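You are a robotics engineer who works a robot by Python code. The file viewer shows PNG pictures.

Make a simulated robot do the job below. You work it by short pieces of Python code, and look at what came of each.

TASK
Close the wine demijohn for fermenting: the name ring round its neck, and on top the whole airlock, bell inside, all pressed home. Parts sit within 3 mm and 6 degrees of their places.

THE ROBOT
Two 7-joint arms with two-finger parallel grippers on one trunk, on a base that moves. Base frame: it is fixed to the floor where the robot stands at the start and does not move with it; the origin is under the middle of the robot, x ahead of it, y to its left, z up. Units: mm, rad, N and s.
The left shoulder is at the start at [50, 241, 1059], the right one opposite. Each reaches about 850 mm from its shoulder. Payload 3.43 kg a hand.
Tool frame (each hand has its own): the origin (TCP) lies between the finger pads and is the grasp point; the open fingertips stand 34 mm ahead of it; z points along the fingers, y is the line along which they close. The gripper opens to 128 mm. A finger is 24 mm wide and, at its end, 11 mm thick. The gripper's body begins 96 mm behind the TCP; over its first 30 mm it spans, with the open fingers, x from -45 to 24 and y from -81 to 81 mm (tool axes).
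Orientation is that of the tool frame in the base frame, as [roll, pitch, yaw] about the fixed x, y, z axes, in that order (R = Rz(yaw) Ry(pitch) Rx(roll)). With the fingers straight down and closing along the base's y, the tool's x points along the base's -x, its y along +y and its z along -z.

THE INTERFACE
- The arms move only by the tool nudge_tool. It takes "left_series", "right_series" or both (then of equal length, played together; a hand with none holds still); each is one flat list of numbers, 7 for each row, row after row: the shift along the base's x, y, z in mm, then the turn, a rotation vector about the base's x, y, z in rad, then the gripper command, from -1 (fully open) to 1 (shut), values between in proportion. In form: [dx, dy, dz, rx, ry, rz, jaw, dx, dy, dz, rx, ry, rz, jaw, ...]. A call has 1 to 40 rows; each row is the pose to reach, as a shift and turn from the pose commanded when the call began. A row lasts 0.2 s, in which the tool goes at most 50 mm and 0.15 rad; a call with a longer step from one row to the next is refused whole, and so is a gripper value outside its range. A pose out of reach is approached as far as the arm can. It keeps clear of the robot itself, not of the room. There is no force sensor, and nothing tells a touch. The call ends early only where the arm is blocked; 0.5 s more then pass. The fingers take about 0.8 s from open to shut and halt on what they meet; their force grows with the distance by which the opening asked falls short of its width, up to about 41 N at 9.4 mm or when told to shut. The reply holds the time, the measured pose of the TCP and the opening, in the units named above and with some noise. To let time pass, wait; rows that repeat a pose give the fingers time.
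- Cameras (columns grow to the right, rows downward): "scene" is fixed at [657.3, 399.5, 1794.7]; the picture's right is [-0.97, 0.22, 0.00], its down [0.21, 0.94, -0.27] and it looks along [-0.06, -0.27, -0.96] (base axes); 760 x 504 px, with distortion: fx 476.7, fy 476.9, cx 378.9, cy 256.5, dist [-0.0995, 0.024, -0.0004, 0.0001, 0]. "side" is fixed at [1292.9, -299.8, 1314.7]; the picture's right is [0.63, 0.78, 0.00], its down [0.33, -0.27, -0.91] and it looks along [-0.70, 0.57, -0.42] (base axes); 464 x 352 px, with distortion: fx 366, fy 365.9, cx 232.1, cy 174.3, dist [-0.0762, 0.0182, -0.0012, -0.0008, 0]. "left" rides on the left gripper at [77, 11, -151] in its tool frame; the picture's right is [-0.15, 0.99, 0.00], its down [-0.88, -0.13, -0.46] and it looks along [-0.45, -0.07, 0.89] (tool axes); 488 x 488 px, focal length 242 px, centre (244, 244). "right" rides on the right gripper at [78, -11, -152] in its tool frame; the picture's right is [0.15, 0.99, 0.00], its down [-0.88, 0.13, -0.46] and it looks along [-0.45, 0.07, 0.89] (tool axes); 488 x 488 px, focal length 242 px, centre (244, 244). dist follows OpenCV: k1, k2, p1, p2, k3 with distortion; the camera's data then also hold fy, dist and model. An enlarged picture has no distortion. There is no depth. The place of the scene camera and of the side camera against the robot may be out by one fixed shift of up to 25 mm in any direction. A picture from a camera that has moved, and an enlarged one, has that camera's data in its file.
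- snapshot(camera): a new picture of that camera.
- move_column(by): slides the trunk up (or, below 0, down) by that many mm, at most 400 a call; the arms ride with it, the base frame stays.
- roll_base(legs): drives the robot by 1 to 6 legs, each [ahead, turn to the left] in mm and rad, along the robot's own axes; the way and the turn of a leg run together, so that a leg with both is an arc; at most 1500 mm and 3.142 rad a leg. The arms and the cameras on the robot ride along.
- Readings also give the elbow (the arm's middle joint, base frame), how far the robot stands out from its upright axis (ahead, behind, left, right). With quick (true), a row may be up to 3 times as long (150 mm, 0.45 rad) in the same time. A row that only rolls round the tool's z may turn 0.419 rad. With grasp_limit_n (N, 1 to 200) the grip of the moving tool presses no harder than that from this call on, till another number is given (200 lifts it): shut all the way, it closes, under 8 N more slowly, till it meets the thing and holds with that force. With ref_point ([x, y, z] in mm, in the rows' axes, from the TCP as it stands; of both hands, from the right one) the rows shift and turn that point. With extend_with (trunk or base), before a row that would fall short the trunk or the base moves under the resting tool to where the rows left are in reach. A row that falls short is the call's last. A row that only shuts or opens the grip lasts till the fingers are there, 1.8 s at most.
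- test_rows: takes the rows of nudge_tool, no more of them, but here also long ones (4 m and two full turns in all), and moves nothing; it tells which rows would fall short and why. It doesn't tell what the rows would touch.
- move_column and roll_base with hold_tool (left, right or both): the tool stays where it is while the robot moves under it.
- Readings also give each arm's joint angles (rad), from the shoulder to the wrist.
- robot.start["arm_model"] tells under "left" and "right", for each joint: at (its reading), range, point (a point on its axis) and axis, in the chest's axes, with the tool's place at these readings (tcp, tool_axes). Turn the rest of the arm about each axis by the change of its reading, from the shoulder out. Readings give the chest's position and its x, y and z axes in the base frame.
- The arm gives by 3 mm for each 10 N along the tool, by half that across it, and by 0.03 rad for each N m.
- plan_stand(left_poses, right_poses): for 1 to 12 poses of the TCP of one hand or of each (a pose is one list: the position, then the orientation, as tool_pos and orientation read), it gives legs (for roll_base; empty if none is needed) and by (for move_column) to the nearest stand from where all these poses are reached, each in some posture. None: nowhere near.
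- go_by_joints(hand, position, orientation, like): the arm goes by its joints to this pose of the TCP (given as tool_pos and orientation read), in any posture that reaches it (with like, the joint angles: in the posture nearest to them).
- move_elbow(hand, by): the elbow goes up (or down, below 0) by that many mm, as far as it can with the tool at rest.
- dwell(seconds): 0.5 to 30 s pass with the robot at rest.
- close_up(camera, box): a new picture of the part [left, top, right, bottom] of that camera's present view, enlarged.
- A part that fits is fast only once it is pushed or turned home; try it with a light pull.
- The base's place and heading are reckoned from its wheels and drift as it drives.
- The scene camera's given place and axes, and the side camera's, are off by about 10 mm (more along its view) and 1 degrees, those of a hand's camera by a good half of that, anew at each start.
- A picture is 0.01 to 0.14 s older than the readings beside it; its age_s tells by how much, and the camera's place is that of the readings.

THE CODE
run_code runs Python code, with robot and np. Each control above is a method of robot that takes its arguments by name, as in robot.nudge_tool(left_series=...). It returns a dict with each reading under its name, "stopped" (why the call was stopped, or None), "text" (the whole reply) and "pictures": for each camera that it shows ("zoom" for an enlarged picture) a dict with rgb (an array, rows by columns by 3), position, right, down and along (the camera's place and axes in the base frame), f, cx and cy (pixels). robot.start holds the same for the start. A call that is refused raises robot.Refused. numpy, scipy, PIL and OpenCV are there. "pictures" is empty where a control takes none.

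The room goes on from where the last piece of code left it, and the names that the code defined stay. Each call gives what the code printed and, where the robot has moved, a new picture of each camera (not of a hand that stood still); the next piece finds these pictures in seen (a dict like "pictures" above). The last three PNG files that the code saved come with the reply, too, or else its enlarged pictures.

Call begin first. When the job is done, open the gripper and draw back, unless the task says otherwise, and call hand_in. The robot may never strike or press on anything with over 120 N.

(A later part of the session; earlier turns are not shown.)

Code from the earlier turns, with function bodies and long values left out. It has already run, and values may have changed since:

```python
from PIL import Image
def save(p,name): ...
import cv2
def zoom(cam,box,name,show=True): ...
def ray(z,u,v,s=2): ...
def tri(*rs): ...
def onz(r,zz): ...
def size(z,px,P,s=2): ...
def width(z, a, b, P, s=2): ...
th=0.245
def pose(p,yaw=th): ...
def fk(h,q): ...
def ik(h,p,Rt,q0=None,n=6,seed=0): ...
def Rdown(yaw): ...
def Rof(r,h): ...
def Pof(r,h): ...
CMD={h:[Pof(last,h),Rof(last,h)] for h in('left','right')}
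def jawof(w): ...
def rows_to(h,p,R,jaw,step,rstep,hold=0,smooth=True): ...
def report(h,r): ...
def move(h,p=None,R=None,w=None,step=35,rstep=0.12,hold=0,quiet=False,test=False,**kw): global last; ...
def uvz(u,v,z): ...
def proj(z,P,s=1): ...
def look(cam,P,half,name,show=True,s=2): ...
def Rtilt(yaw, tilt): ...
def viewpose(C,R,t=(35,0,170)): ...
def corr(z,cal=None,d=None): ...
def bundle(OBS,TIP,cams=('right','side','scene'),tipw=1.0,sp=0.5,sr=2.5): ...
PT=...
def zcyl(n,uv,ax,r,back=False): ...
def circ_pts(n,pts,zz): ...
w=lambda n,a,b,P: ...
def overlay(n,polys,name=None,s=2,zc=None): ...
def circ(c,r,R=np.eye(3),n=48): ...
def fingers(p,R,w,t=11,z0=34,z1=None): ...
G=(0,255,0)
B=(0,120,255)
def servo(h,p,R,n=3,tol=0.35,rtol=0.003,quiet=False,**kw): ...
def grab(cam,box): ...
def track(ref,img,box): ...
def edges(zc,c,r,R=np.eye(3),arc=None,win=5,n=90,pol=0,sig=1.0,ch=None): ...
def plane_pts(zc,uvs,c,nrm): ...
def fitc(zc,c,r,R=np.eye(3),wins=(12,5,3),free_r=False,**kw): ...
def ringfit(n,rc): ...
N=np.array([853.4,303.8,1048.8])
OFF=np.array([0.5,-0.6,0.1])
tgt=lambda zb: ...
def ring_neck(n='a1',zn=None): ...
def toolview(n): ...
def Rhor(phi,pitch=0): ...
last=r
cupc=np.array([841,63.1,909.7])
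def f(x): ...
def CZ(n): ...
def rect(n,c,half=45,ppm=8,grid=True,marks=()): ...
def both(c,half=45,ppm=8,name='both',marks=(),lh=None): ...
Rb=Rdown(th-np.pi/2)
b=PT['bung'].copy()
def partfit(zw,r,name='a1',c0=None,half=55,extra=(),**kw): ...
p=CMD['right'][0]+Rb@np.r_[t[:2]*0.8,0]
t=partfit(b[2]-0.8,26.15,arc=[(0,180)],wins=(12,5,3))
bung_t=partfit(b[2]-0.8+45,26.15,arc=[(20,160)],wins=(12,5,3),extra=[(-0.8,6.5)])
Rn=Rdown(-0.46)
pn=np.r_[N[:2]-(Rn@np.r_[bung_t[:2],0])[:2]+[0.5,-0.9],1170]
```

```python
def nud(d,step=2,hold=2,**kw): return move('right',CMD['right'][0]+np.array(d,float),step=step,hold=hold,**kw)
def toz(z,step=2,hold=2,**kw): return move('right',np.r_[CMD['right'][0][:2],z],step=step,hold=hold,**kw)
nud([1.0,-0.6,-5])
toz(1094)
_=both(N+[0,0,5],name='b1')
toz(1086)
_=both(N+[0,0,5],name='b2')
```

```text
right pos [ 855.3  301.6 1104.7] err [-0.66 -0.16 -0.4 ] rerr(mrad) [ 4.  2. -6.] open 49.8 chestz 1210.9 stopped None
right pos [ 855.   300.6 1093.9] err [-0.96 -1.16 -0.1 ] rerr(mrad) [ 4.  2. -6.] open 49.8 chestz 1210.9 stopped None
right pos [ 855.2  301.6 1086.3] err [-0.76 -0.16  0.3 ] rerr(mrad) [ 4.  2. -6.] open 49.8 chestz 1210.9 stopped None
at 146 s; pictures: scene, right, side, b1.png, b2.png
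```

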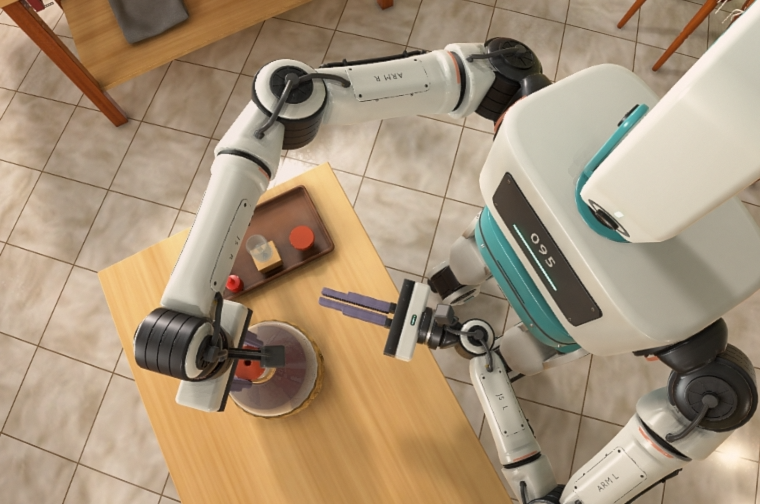

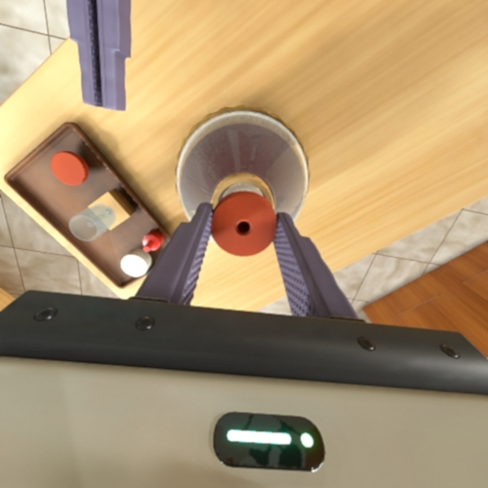

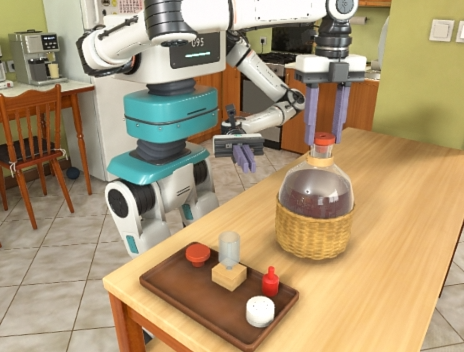

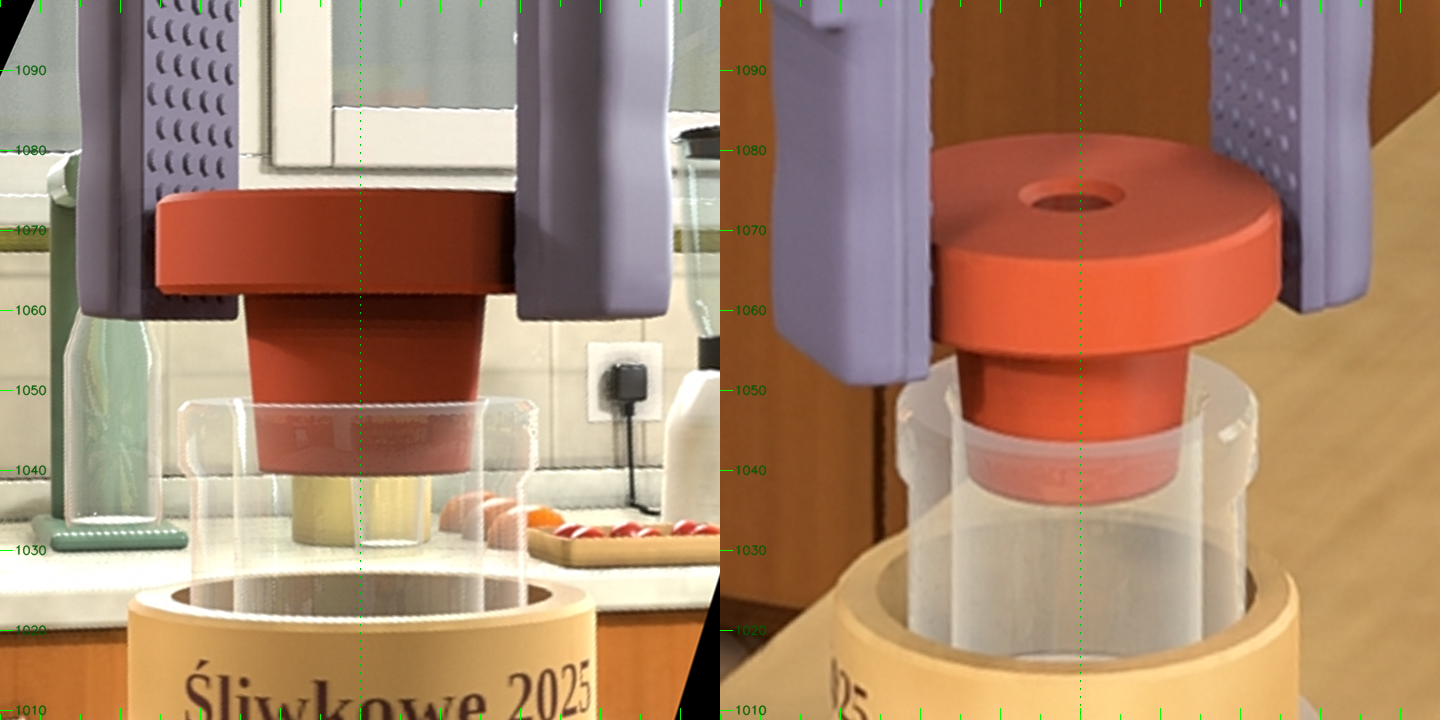

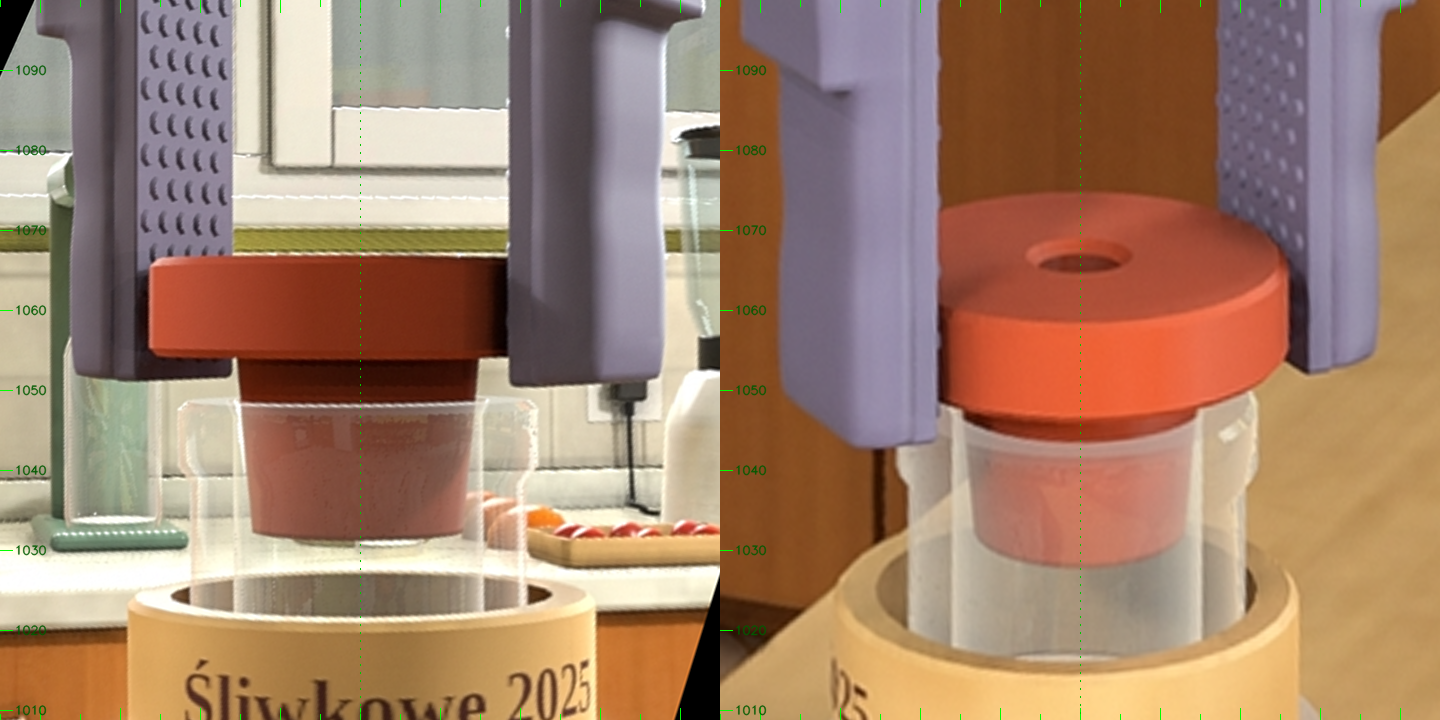

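```python
ims=[]
def strip(c,half=32,ppm=7,hh=14):
    c=np.array(c,float); look('left',c,46,'L',show=False); a,_,_=rect('L',c,half,ppm); m=a.shape[0]//2
    a=np.ascontiguousarray(a[m-hh*ppm:m+hh*ppm]); cv2.putText(a,'%.1f/%.1f'%(CMD['right'][0][2],Pof(last,'right')[2]),(a.shape[1]//2-50,16),cv2.FONT_HERSHEY_SIMPLEX,0.5,(0,0,255),2); return a
def sheet(ims,name,cols=3):
    while len(ims)%cols: ims=ims+[ims[0]*0]
    Image.fromarray(np.vstack([np.hstack(ims[i:i+cols]) for i in range(0,len(ims),cols)])).save(name+'.png')
for zc in (1083,1081,1079,1076,1073):
    toz(zc,step=1.5); ims.append(strip(N+[0,0,3]))
sheet(ims,'sh')
```

```text
right pos [ 854.8  302.2 1082.5] err [-1.16  0.44 -0.5 ] rerr(mrad) [ 4.  2. -6.] open 49.8 chestz 1210.9 stopped None
right pos [ 855.3  301.7 1080.1] err [-0.66 -0.06 -0.9 ] rerr(mrad) [ 4.  2. -6.] open 49.8 chestz 1210.9 stopped None
right pos [ 855.3  302.  1079.8] err [-0.66  0.24  0.8 ] rerr(mrad) [ 2.  2. -5.] open 49.8 chestz 1211.0 stopped None
right pos [ 855.3  302.  1079.8] err [-0.66  0.24  3.8 ] rerr(mrad) [ 2.  2. -5.] open 49.8 chestz 1211.3 stopped None
right pos [ 855.3  302.  1079.8] err [-0.66  0.24  6.8 ] rerr(mrad) [ 3.  1. -1.] open 49.8 chestz 1211.2 stopped None
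at 151 s; pictures: scene, right, left, side, sh.png
```

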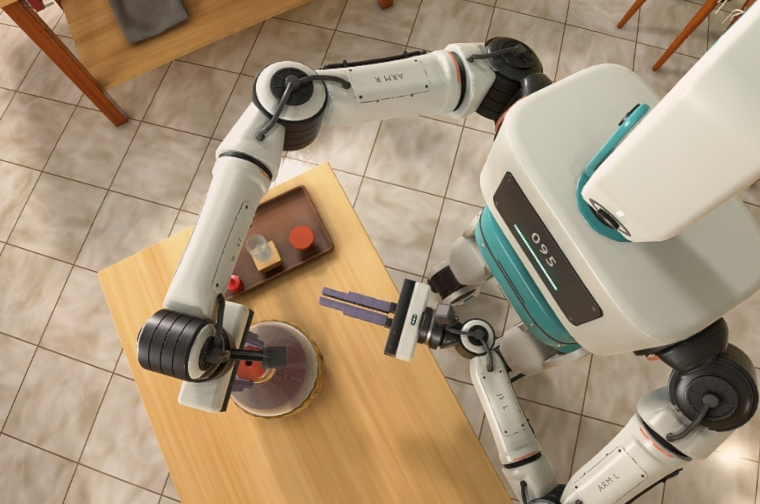

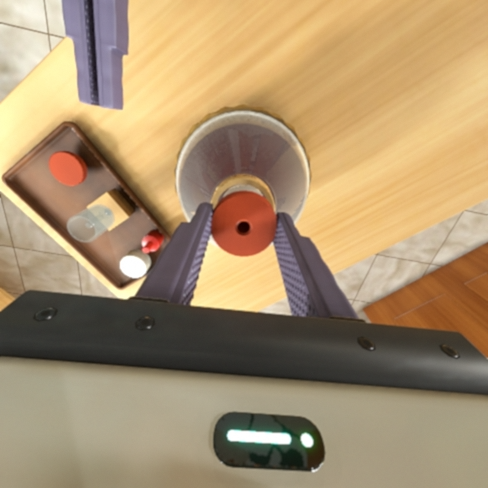

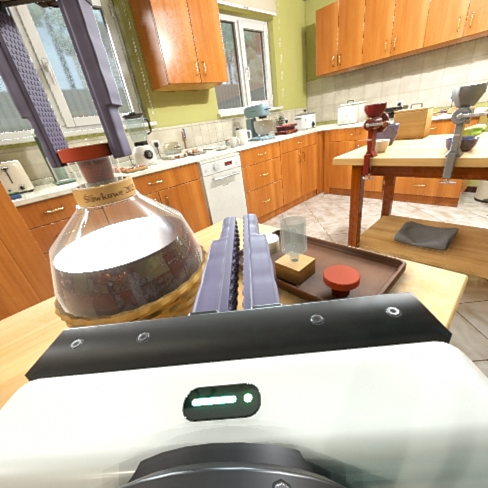

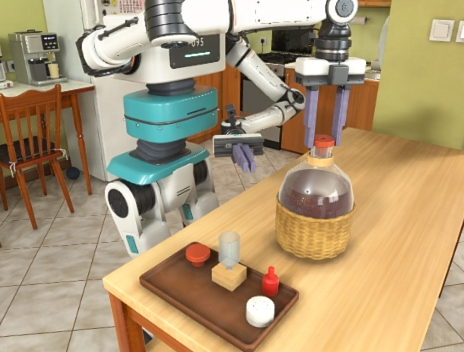

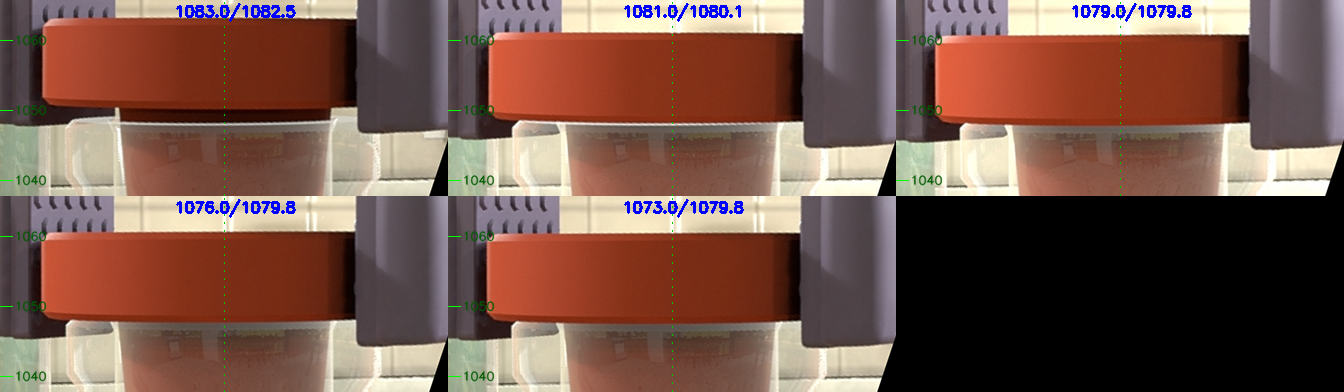

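```python
ims=[]
for zc in (1080.7,1082,1083):
    toz(zc,step=1.5,hold=3); ims.append(strip(N+[0,0,3]))
sheet(ims,'sh')
```

```text
right pos [ 855.3  302.  1079.8] err [-0.66  0.24 -0.9 ] rerr(mrad) [ 4.  2. -1.] open 49.8 chestz 1211.2 stopped None
right pos [ 855.3  302.  1079.9] err [-0.66  0.24 -2.1 ] rerr(mrad) [ 2.  3. -1.] open 49.8 chestz 1211.2 stopped None
right pos [ 855.3  301.9 1079.8] err [-0.66  0.14 -3.2 ] rerr(mrad) [ 4.  2. -1.] open 49.8 chestz 1211.2 stopped None
at 155 s; pictures: scene, left, side, sh.png
```

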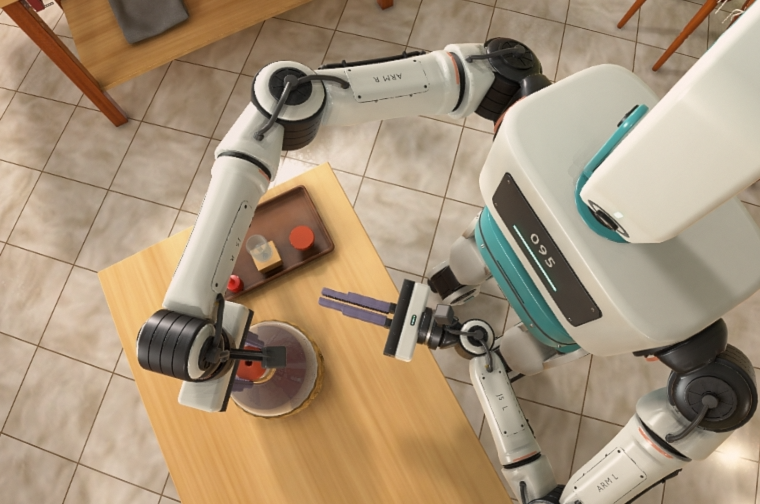

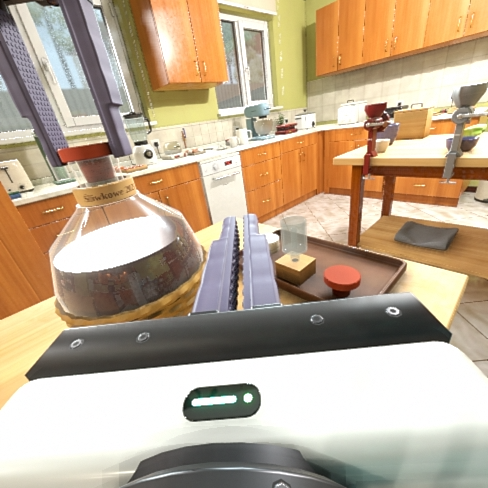

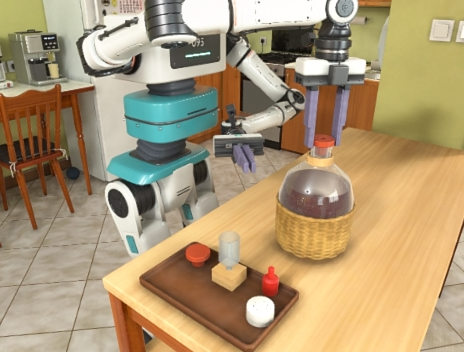

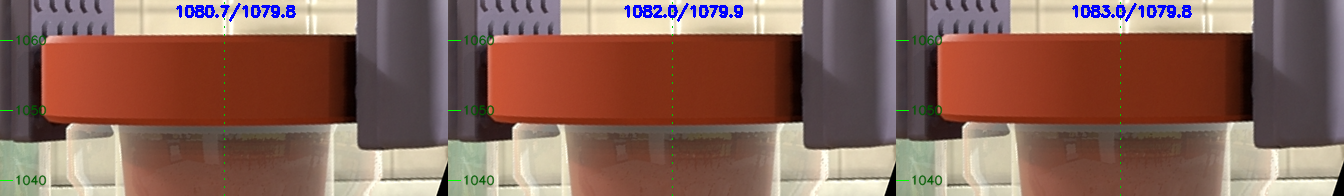

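```python
toz(1076,quiet=True); toz(1080.3,quiet=True)
move('right',w=72,hold=4)
toz(1170,step=15,hold=0)
_=both(N+[0,0,-5],name='b1')
move('right',np.r_[cupc[:2],1170]+OFF,Rn,w=60,step=30,quiet=True)
move('right',np.r_[cupc[:2],958]+OFF,Rn,step=25,hold=2)
t=partfit(cupc[2],21.05,arc=[(0,180)],wins=(15,5,3),extra=[(0,18)])
```

```text
right pos [ 855.9  302.8 1079.2] err [-0.06  1.04 -1.1 ] rerr(mrad) [ 4.  2. -1.] open 71.5 chestz 1211.2 stopped None
right pos [ 855.8  301.9 1169.6] err [-0.16  0.14 -0.4 ] rerr(mrad) [ 4.  2. -1.] open 71.5 chestz 1212.6 stopped None
right pos [841.2  63.  958.3] err [-0.3  0.5  0.2] rerr(mrad) [ 3.  3. -3.] open 59.5 chestz 1210.2 stopped None
(array([-0.02,  1.74, 48.4 ]), 21.05, 0.05, 45)
at 168 s; pictures: scene, right, left, side, b1.png, a1.png
```

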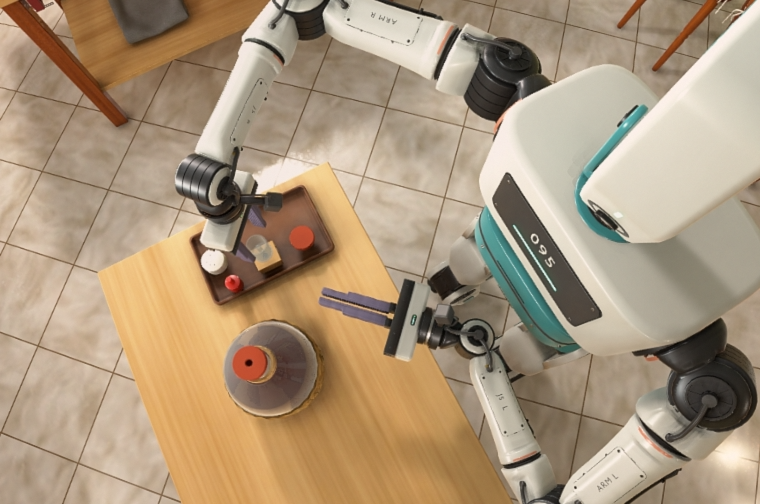

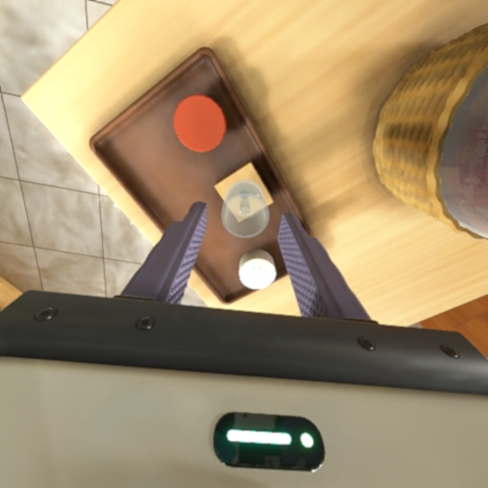

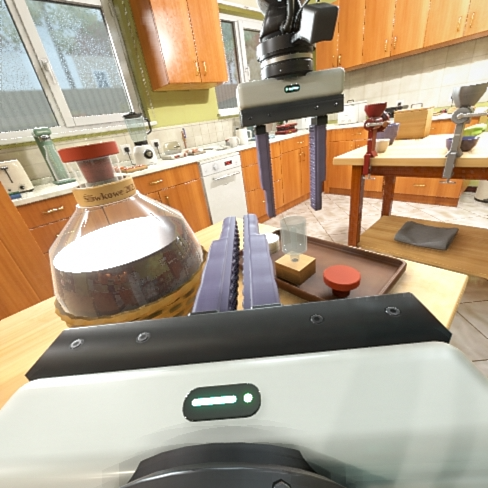

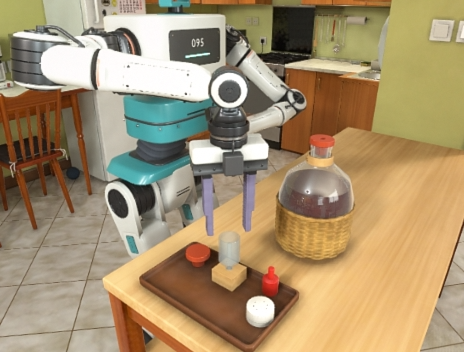

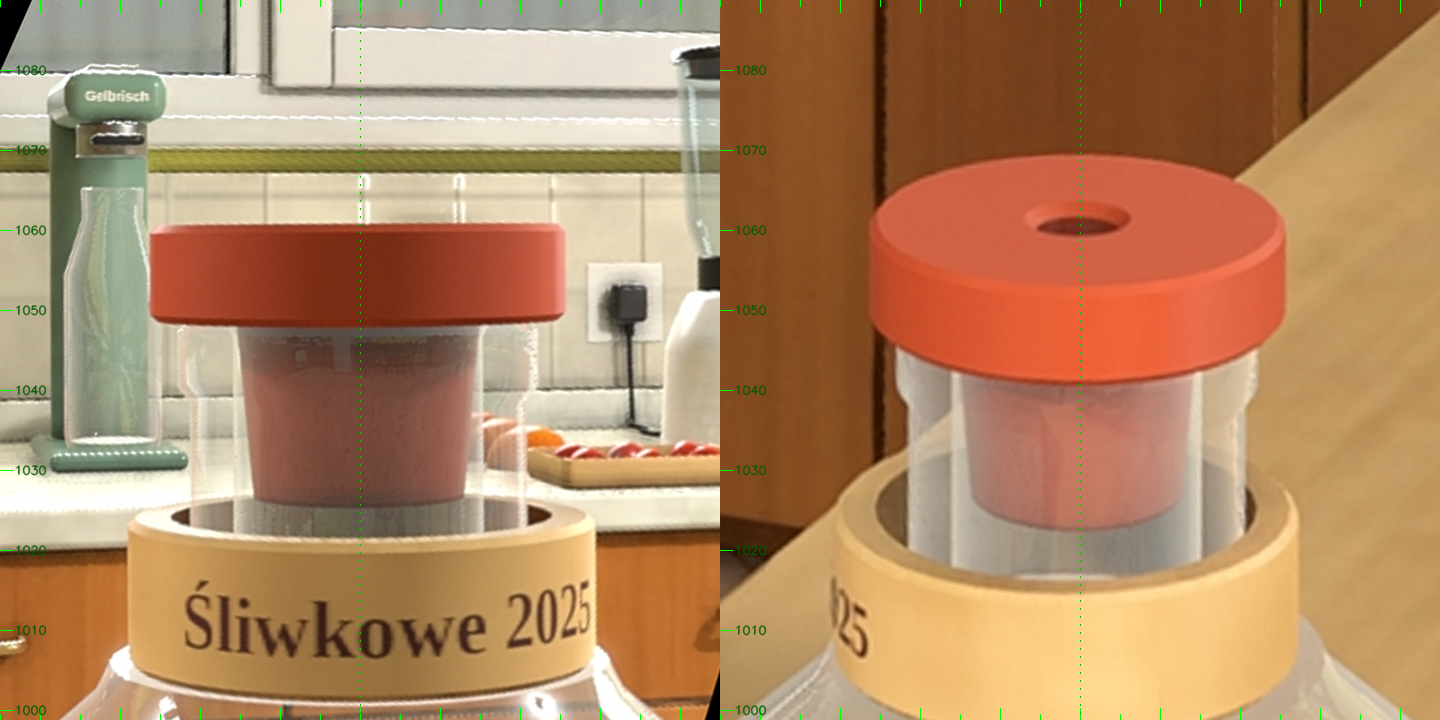

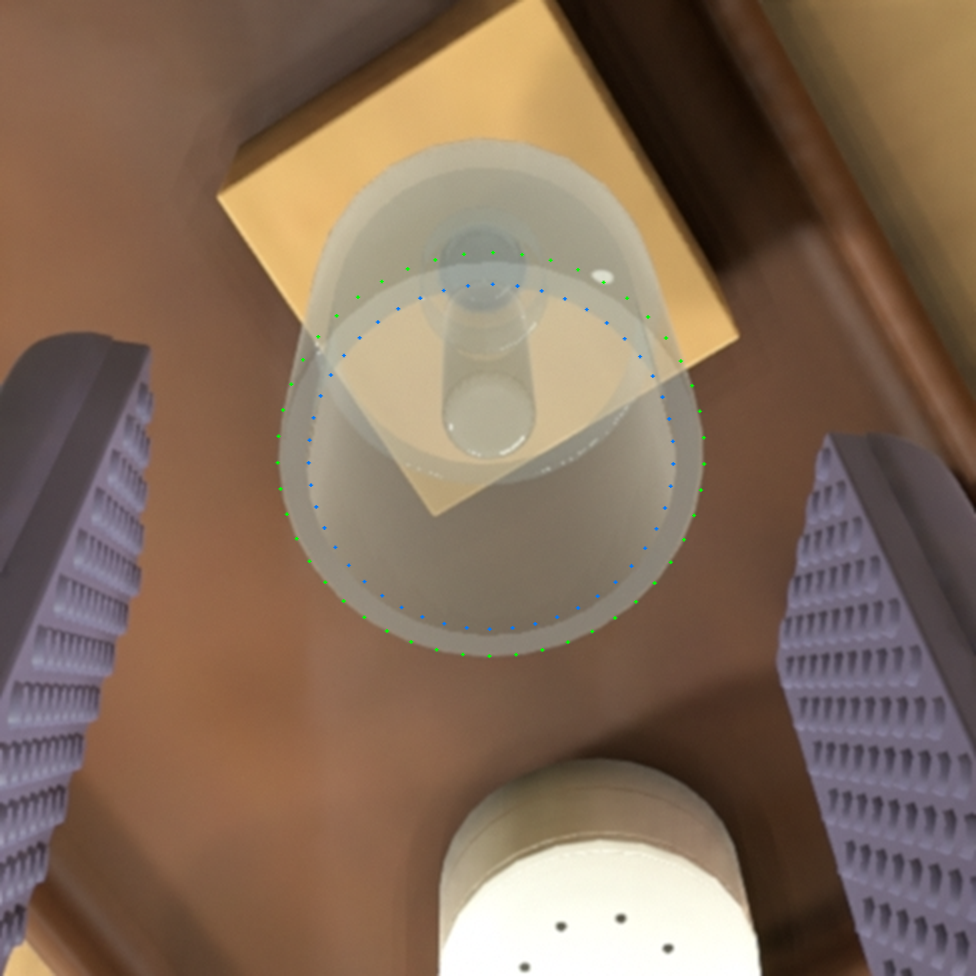

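```python
p=CMD['right'][0]+Rn@np.r_[t[:2]*0.8,0]; p[2]=897
move('right',p,step=10,hold=2)
t=partfit(cupc[2],21.05,arc=[(0,180)],wins=(12,5,3),extra=[(0,18),(53.7,21)],half=62)
look('side',cupc-[0,0,35],35,'a2')
```

```text
right pos [840.5  64.7 897.3] err [-1.63  0.96  0.3 ] rerr(mrad) [ 3.  3. -3.] open 59.5 chestz 1213.4 stopped None
(array([  0.24,   0.03, -12.7 ]), 21.05, 0.1, 45)
at 170 s; pictures: scene, right, side, a1.png, a2.png
```

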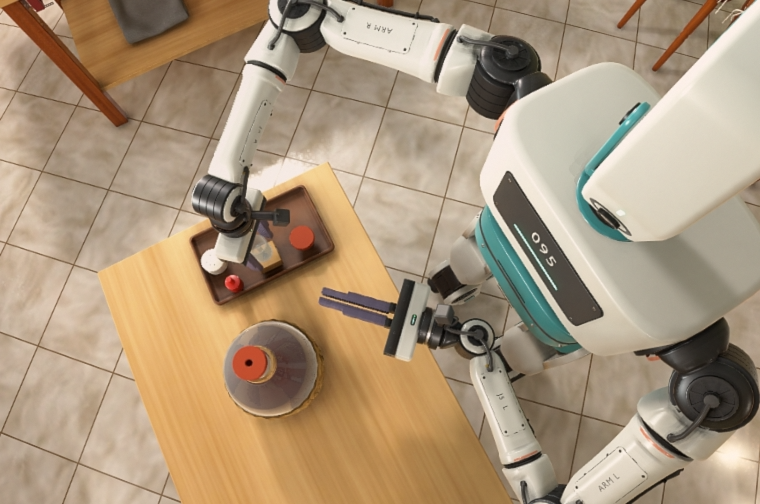

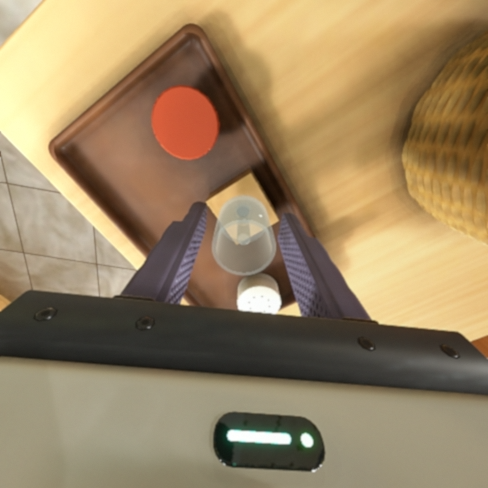

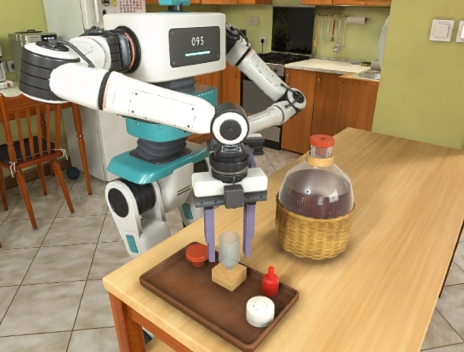

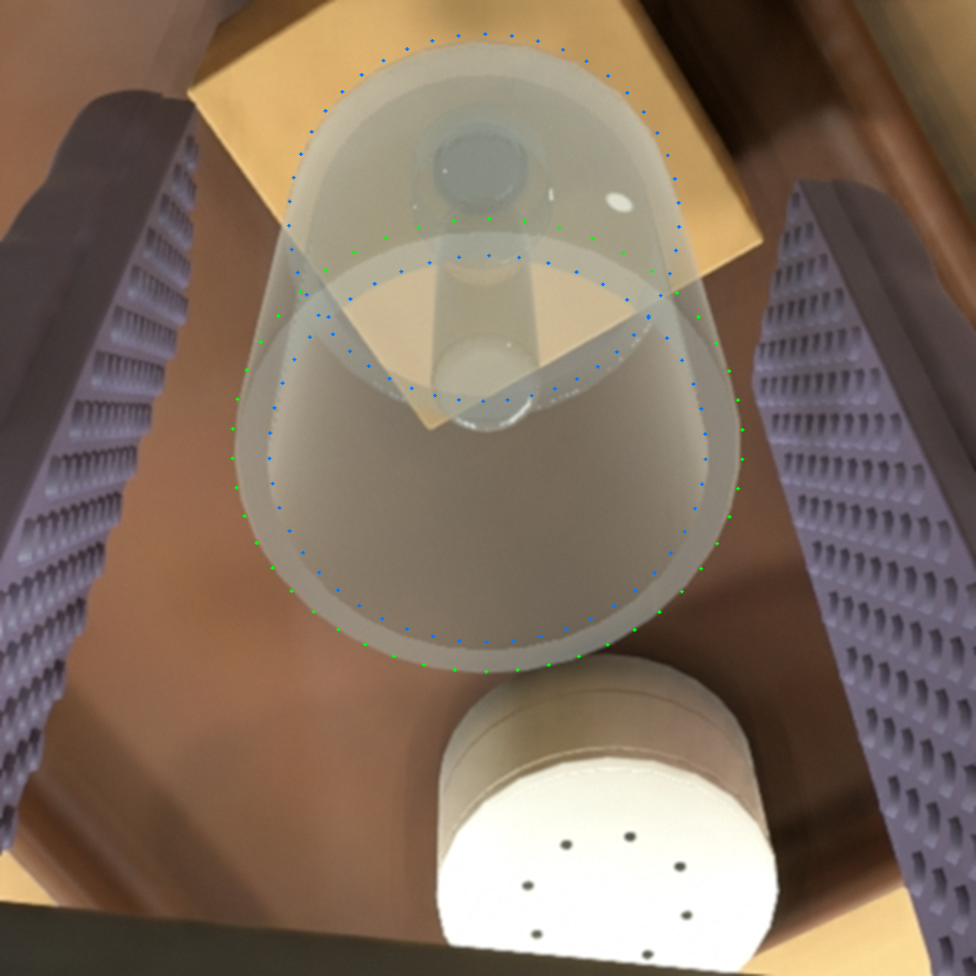

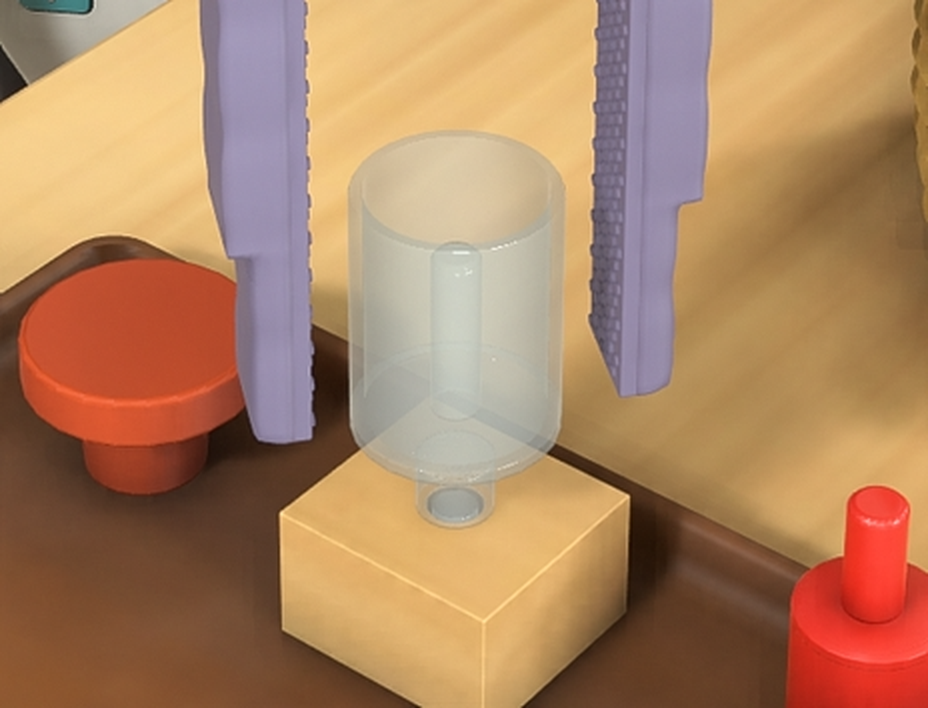

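```python
move('right',w=45,hold=3,quiet=True)
move('right',w=0,hold=5,grasp_limit_n=10)
move('right',w=0,hold=3,grasp_limit_n=30)
nud([0,0,8],step=2)
look('side',cupc-[0,0,60],35,'a2')
```

```text
right pos [840.6  64.6 897.4] err [-1.53  0.86  0.4 ] rerr(mrad) [ 3.  3. -3.] open 41.0 chestz 1213.4 stopped None
right pos [840.6  64.6 897.4] err [-1.53  0.86  0.4 ] rerr(mrad) [ 3.  3. -3.] open 40.8 chestz 1213.4 stopped None
right pos [840.5  64.3 904.7] err [-1.63  0.56 -0.3 ] rerr(mrad) [ 3.  3. -3.] open 40.8 chestz 1213.4 stopped None
at 176 s; pictures: scene, right, side, a2.png
```

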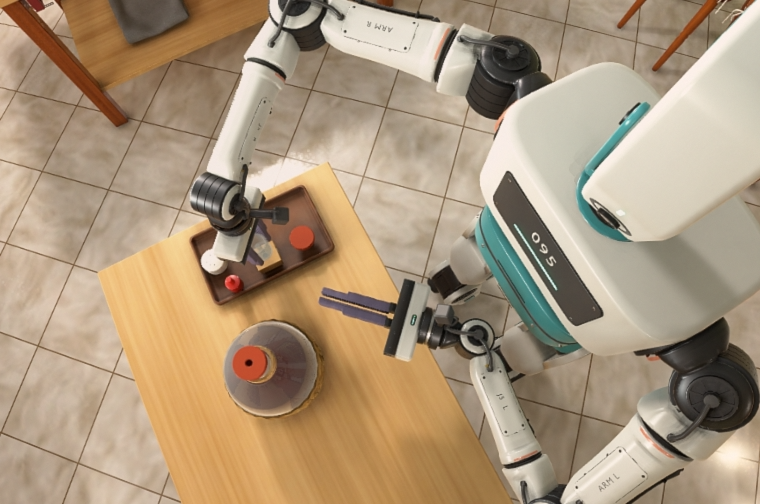

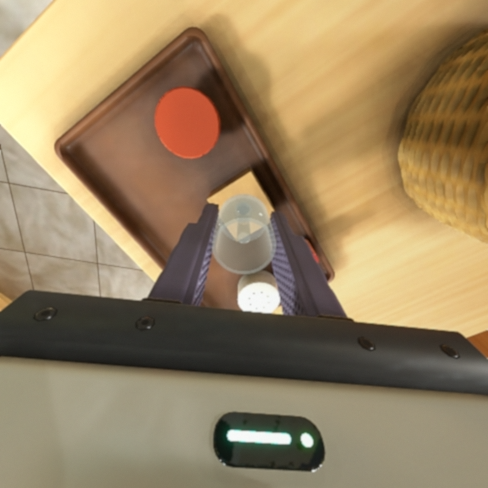

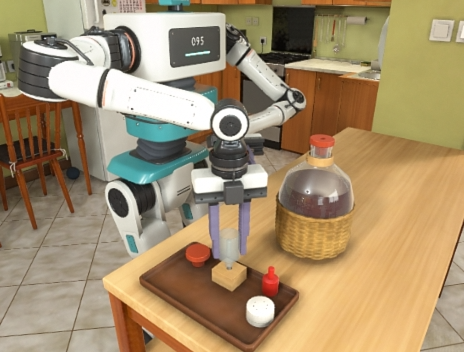

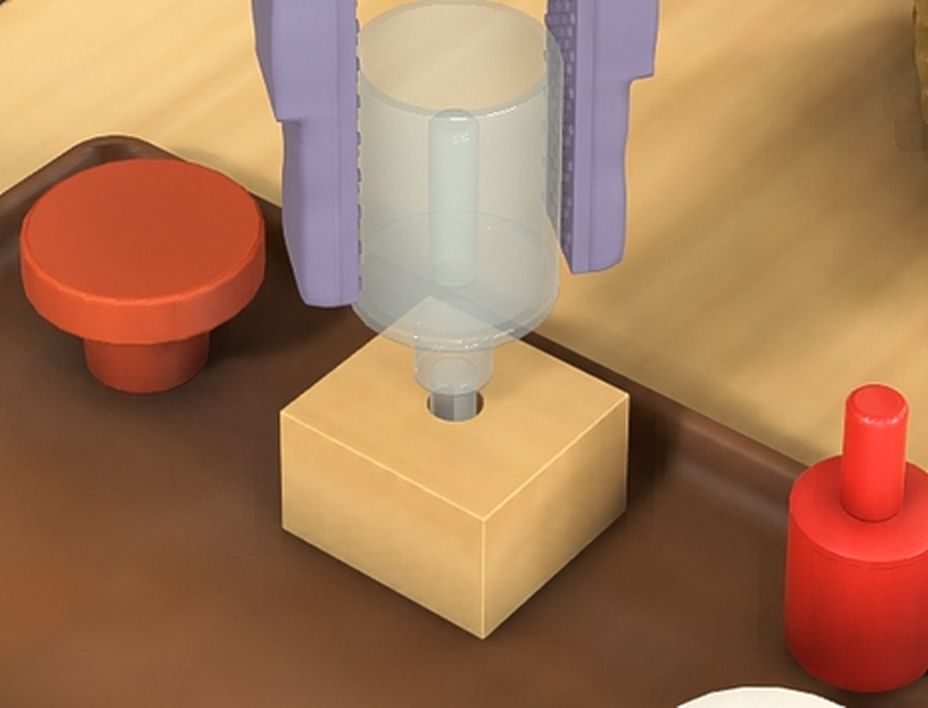

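```python
nud([0,0,35],step=4)
toz(1190,step=25,hold=0)
pn=np.array([N[0]+0.8,N[1]-0.9,1190])
move('right',pn,Rn,test=True)
move('right',pn,Rn,step=25)
toz(1160,step=8)
_=both(N+[0,0,42],half=45)
```

```text
right pos [841.6  64.  940.4] err [-0.53  0.26  0.4 ] rerr(mrad) [ 3.  3. -3.] open 40.8 chestz 1213.4 stopped None
right pos [ 841.3   63.  1190.8] err [-0.83 -0.74  0.8 ] rerr(mrad) [ 3.  3. -3.] open 40.8 chestz 1211.2 stopped None
every row is in reach
right pos [ 853.6  302.4 1189.1] err [-0.6 -0.5 -0.9] rerr(mrad) [ 3.  3. -3.] open 40.8 chestz 1211.2 stopped None
right pos [ 854.4  302.5 1159.4] err [ 0.2 -0.4 -0.6] rerr(mrad) [ 3.  3. -3.] open 40.8 chestz 1211.2 stopped None
at 187 s; pictures: scene, right, side, both.png
```

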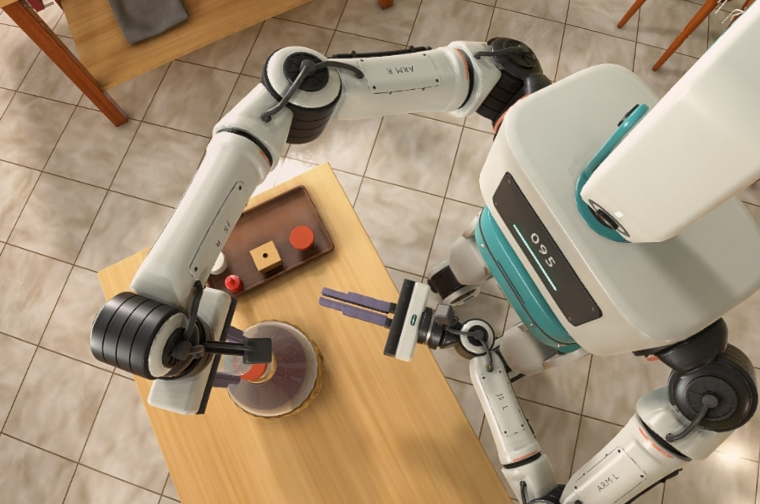

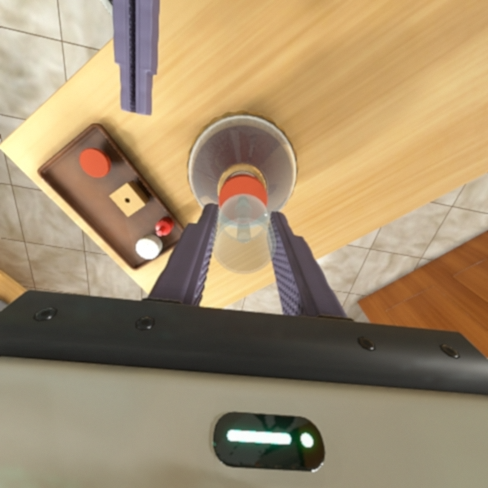

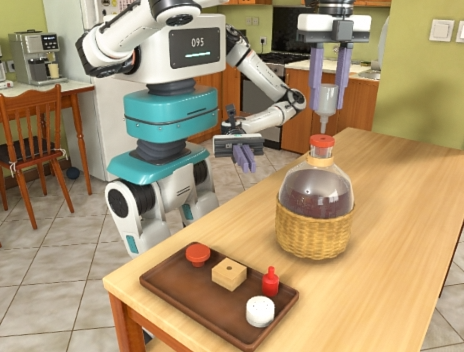

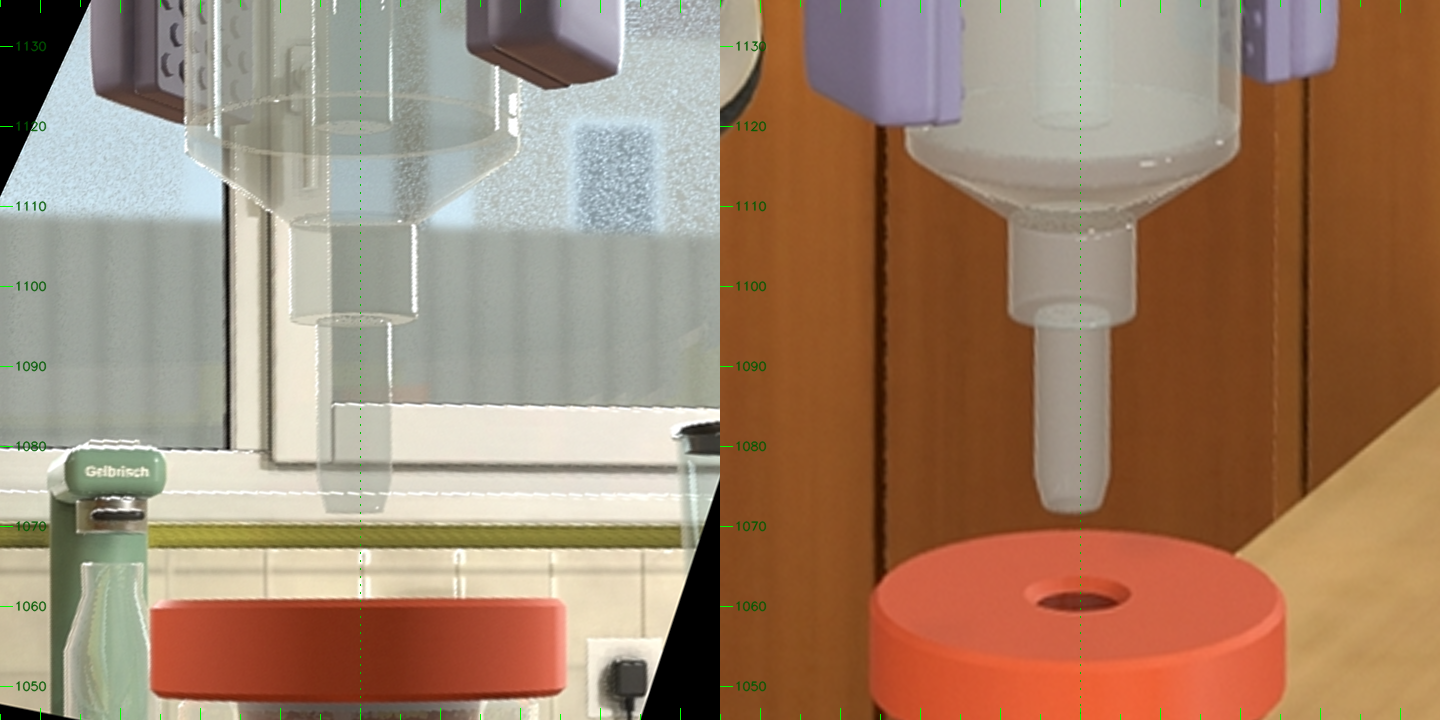

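```python
nud([1.2,-0.4,-9.5],step=2.5)
_=both(N+[0,0,25],half=30,ppm=12)
```

```text
right pos [ 853.9  302.5 1150.9] err [-1.5 -0.   0.4] rerr(mrad) [ 3.  3. -3.] open 40.8 chestz 1211.2 stopped None
at 189 s; pictures: scene, right, side, both.png
```

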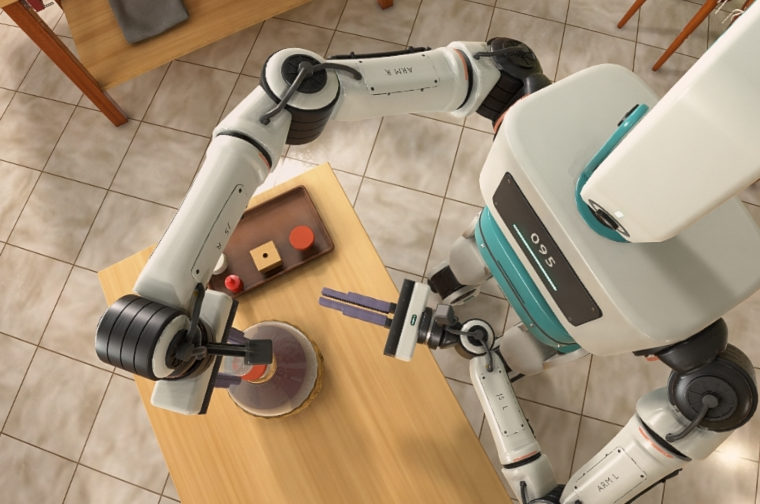

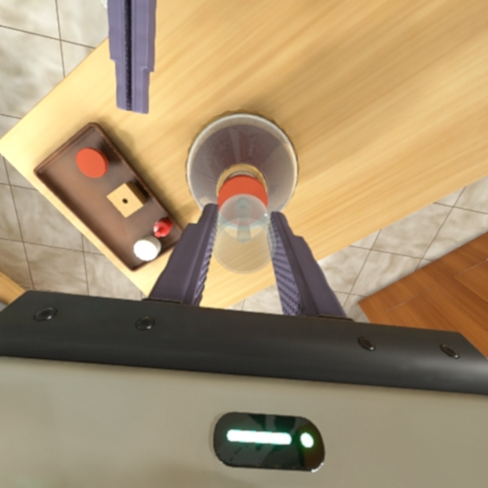

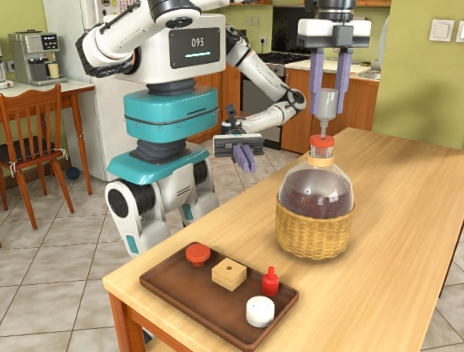

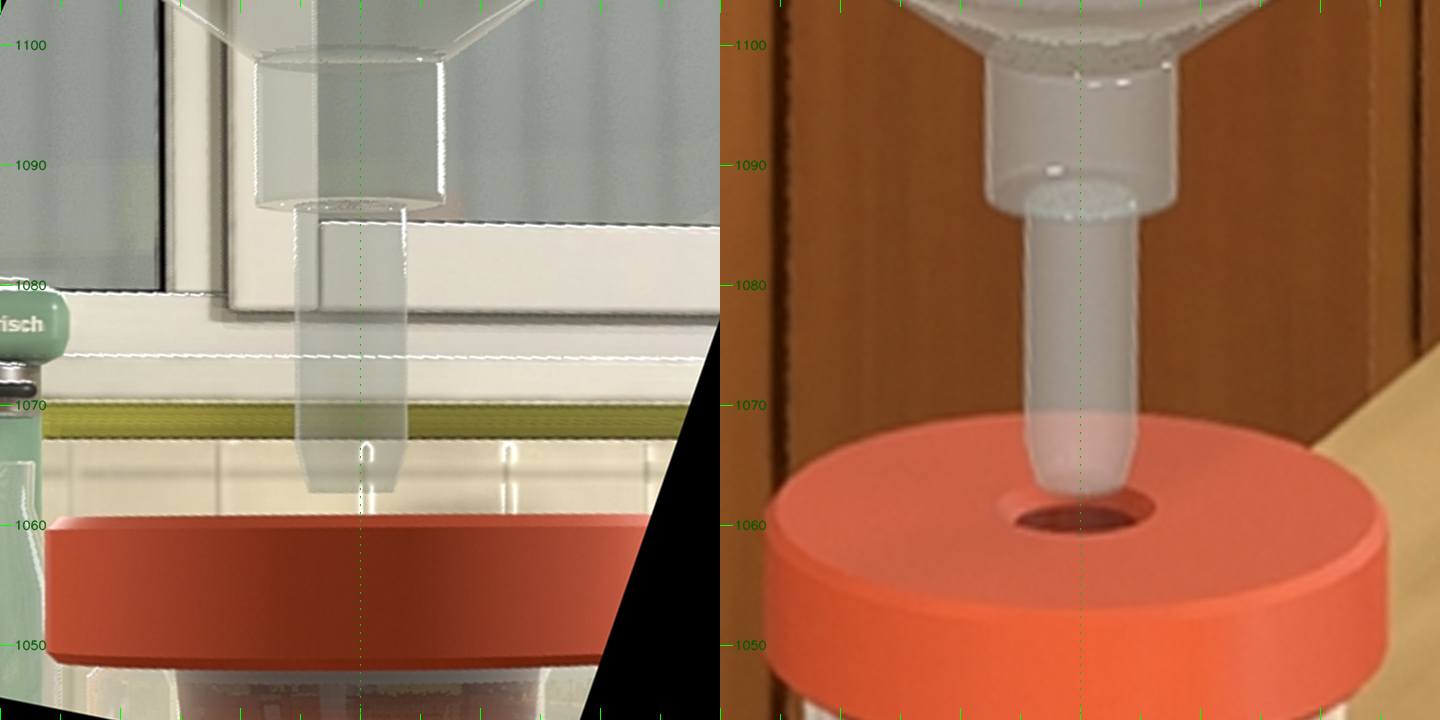

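```python
nud([0,-0.4,-4],step=1.5)
ims=[strip(N+[0,0,22],hh=18)]
for zc in (1141,1135,1129,1126):
    toz(zc,step=1.5); ims.append(strip(N+[0,0,22],hh=18))
    if Pof(last,'right')[2]-zc>3: break
sheet(ims,'sh')
_=both(N+[0,0,25],half=30,ppm=12)
```

```text
right pos [ 854.9  303.  1146.6] err [-0.5  0.9  0.1] rerr(mrad) [ 3.  3. -3.] open 40.8 chestz 1211.2 stopped None
right pos [ 854.3  301.7 1141.3] err [-1.1 -0.4  0.3] rerr(mrad) [ 3.  3. -3.] open 40.8 chestz 1211.2 stopped None
right pos [ 854.3  302.4 1133.6] err [-1.1  0.3 -1.4] rerr(mrad) [ 3.  3. -3.] open 40.8 chestz 1211.2 stopped None
right pos [ 854.2  302.5 1128.6] err [-1.2  0.4 -0.4] rerr(mrad) [ 3.  3. -3.] open 40.8 chestz 1211.2 stopped None
right pos [ 855.2  301.8 1126.2] err [-0.2 -0.3  0.2] rerr(mrad) [ 3.  3. -3.] open 40.8 chestz 1211.2 stopped None
at 197 s; pictures: scene, right, side, sh.png, both.png
```

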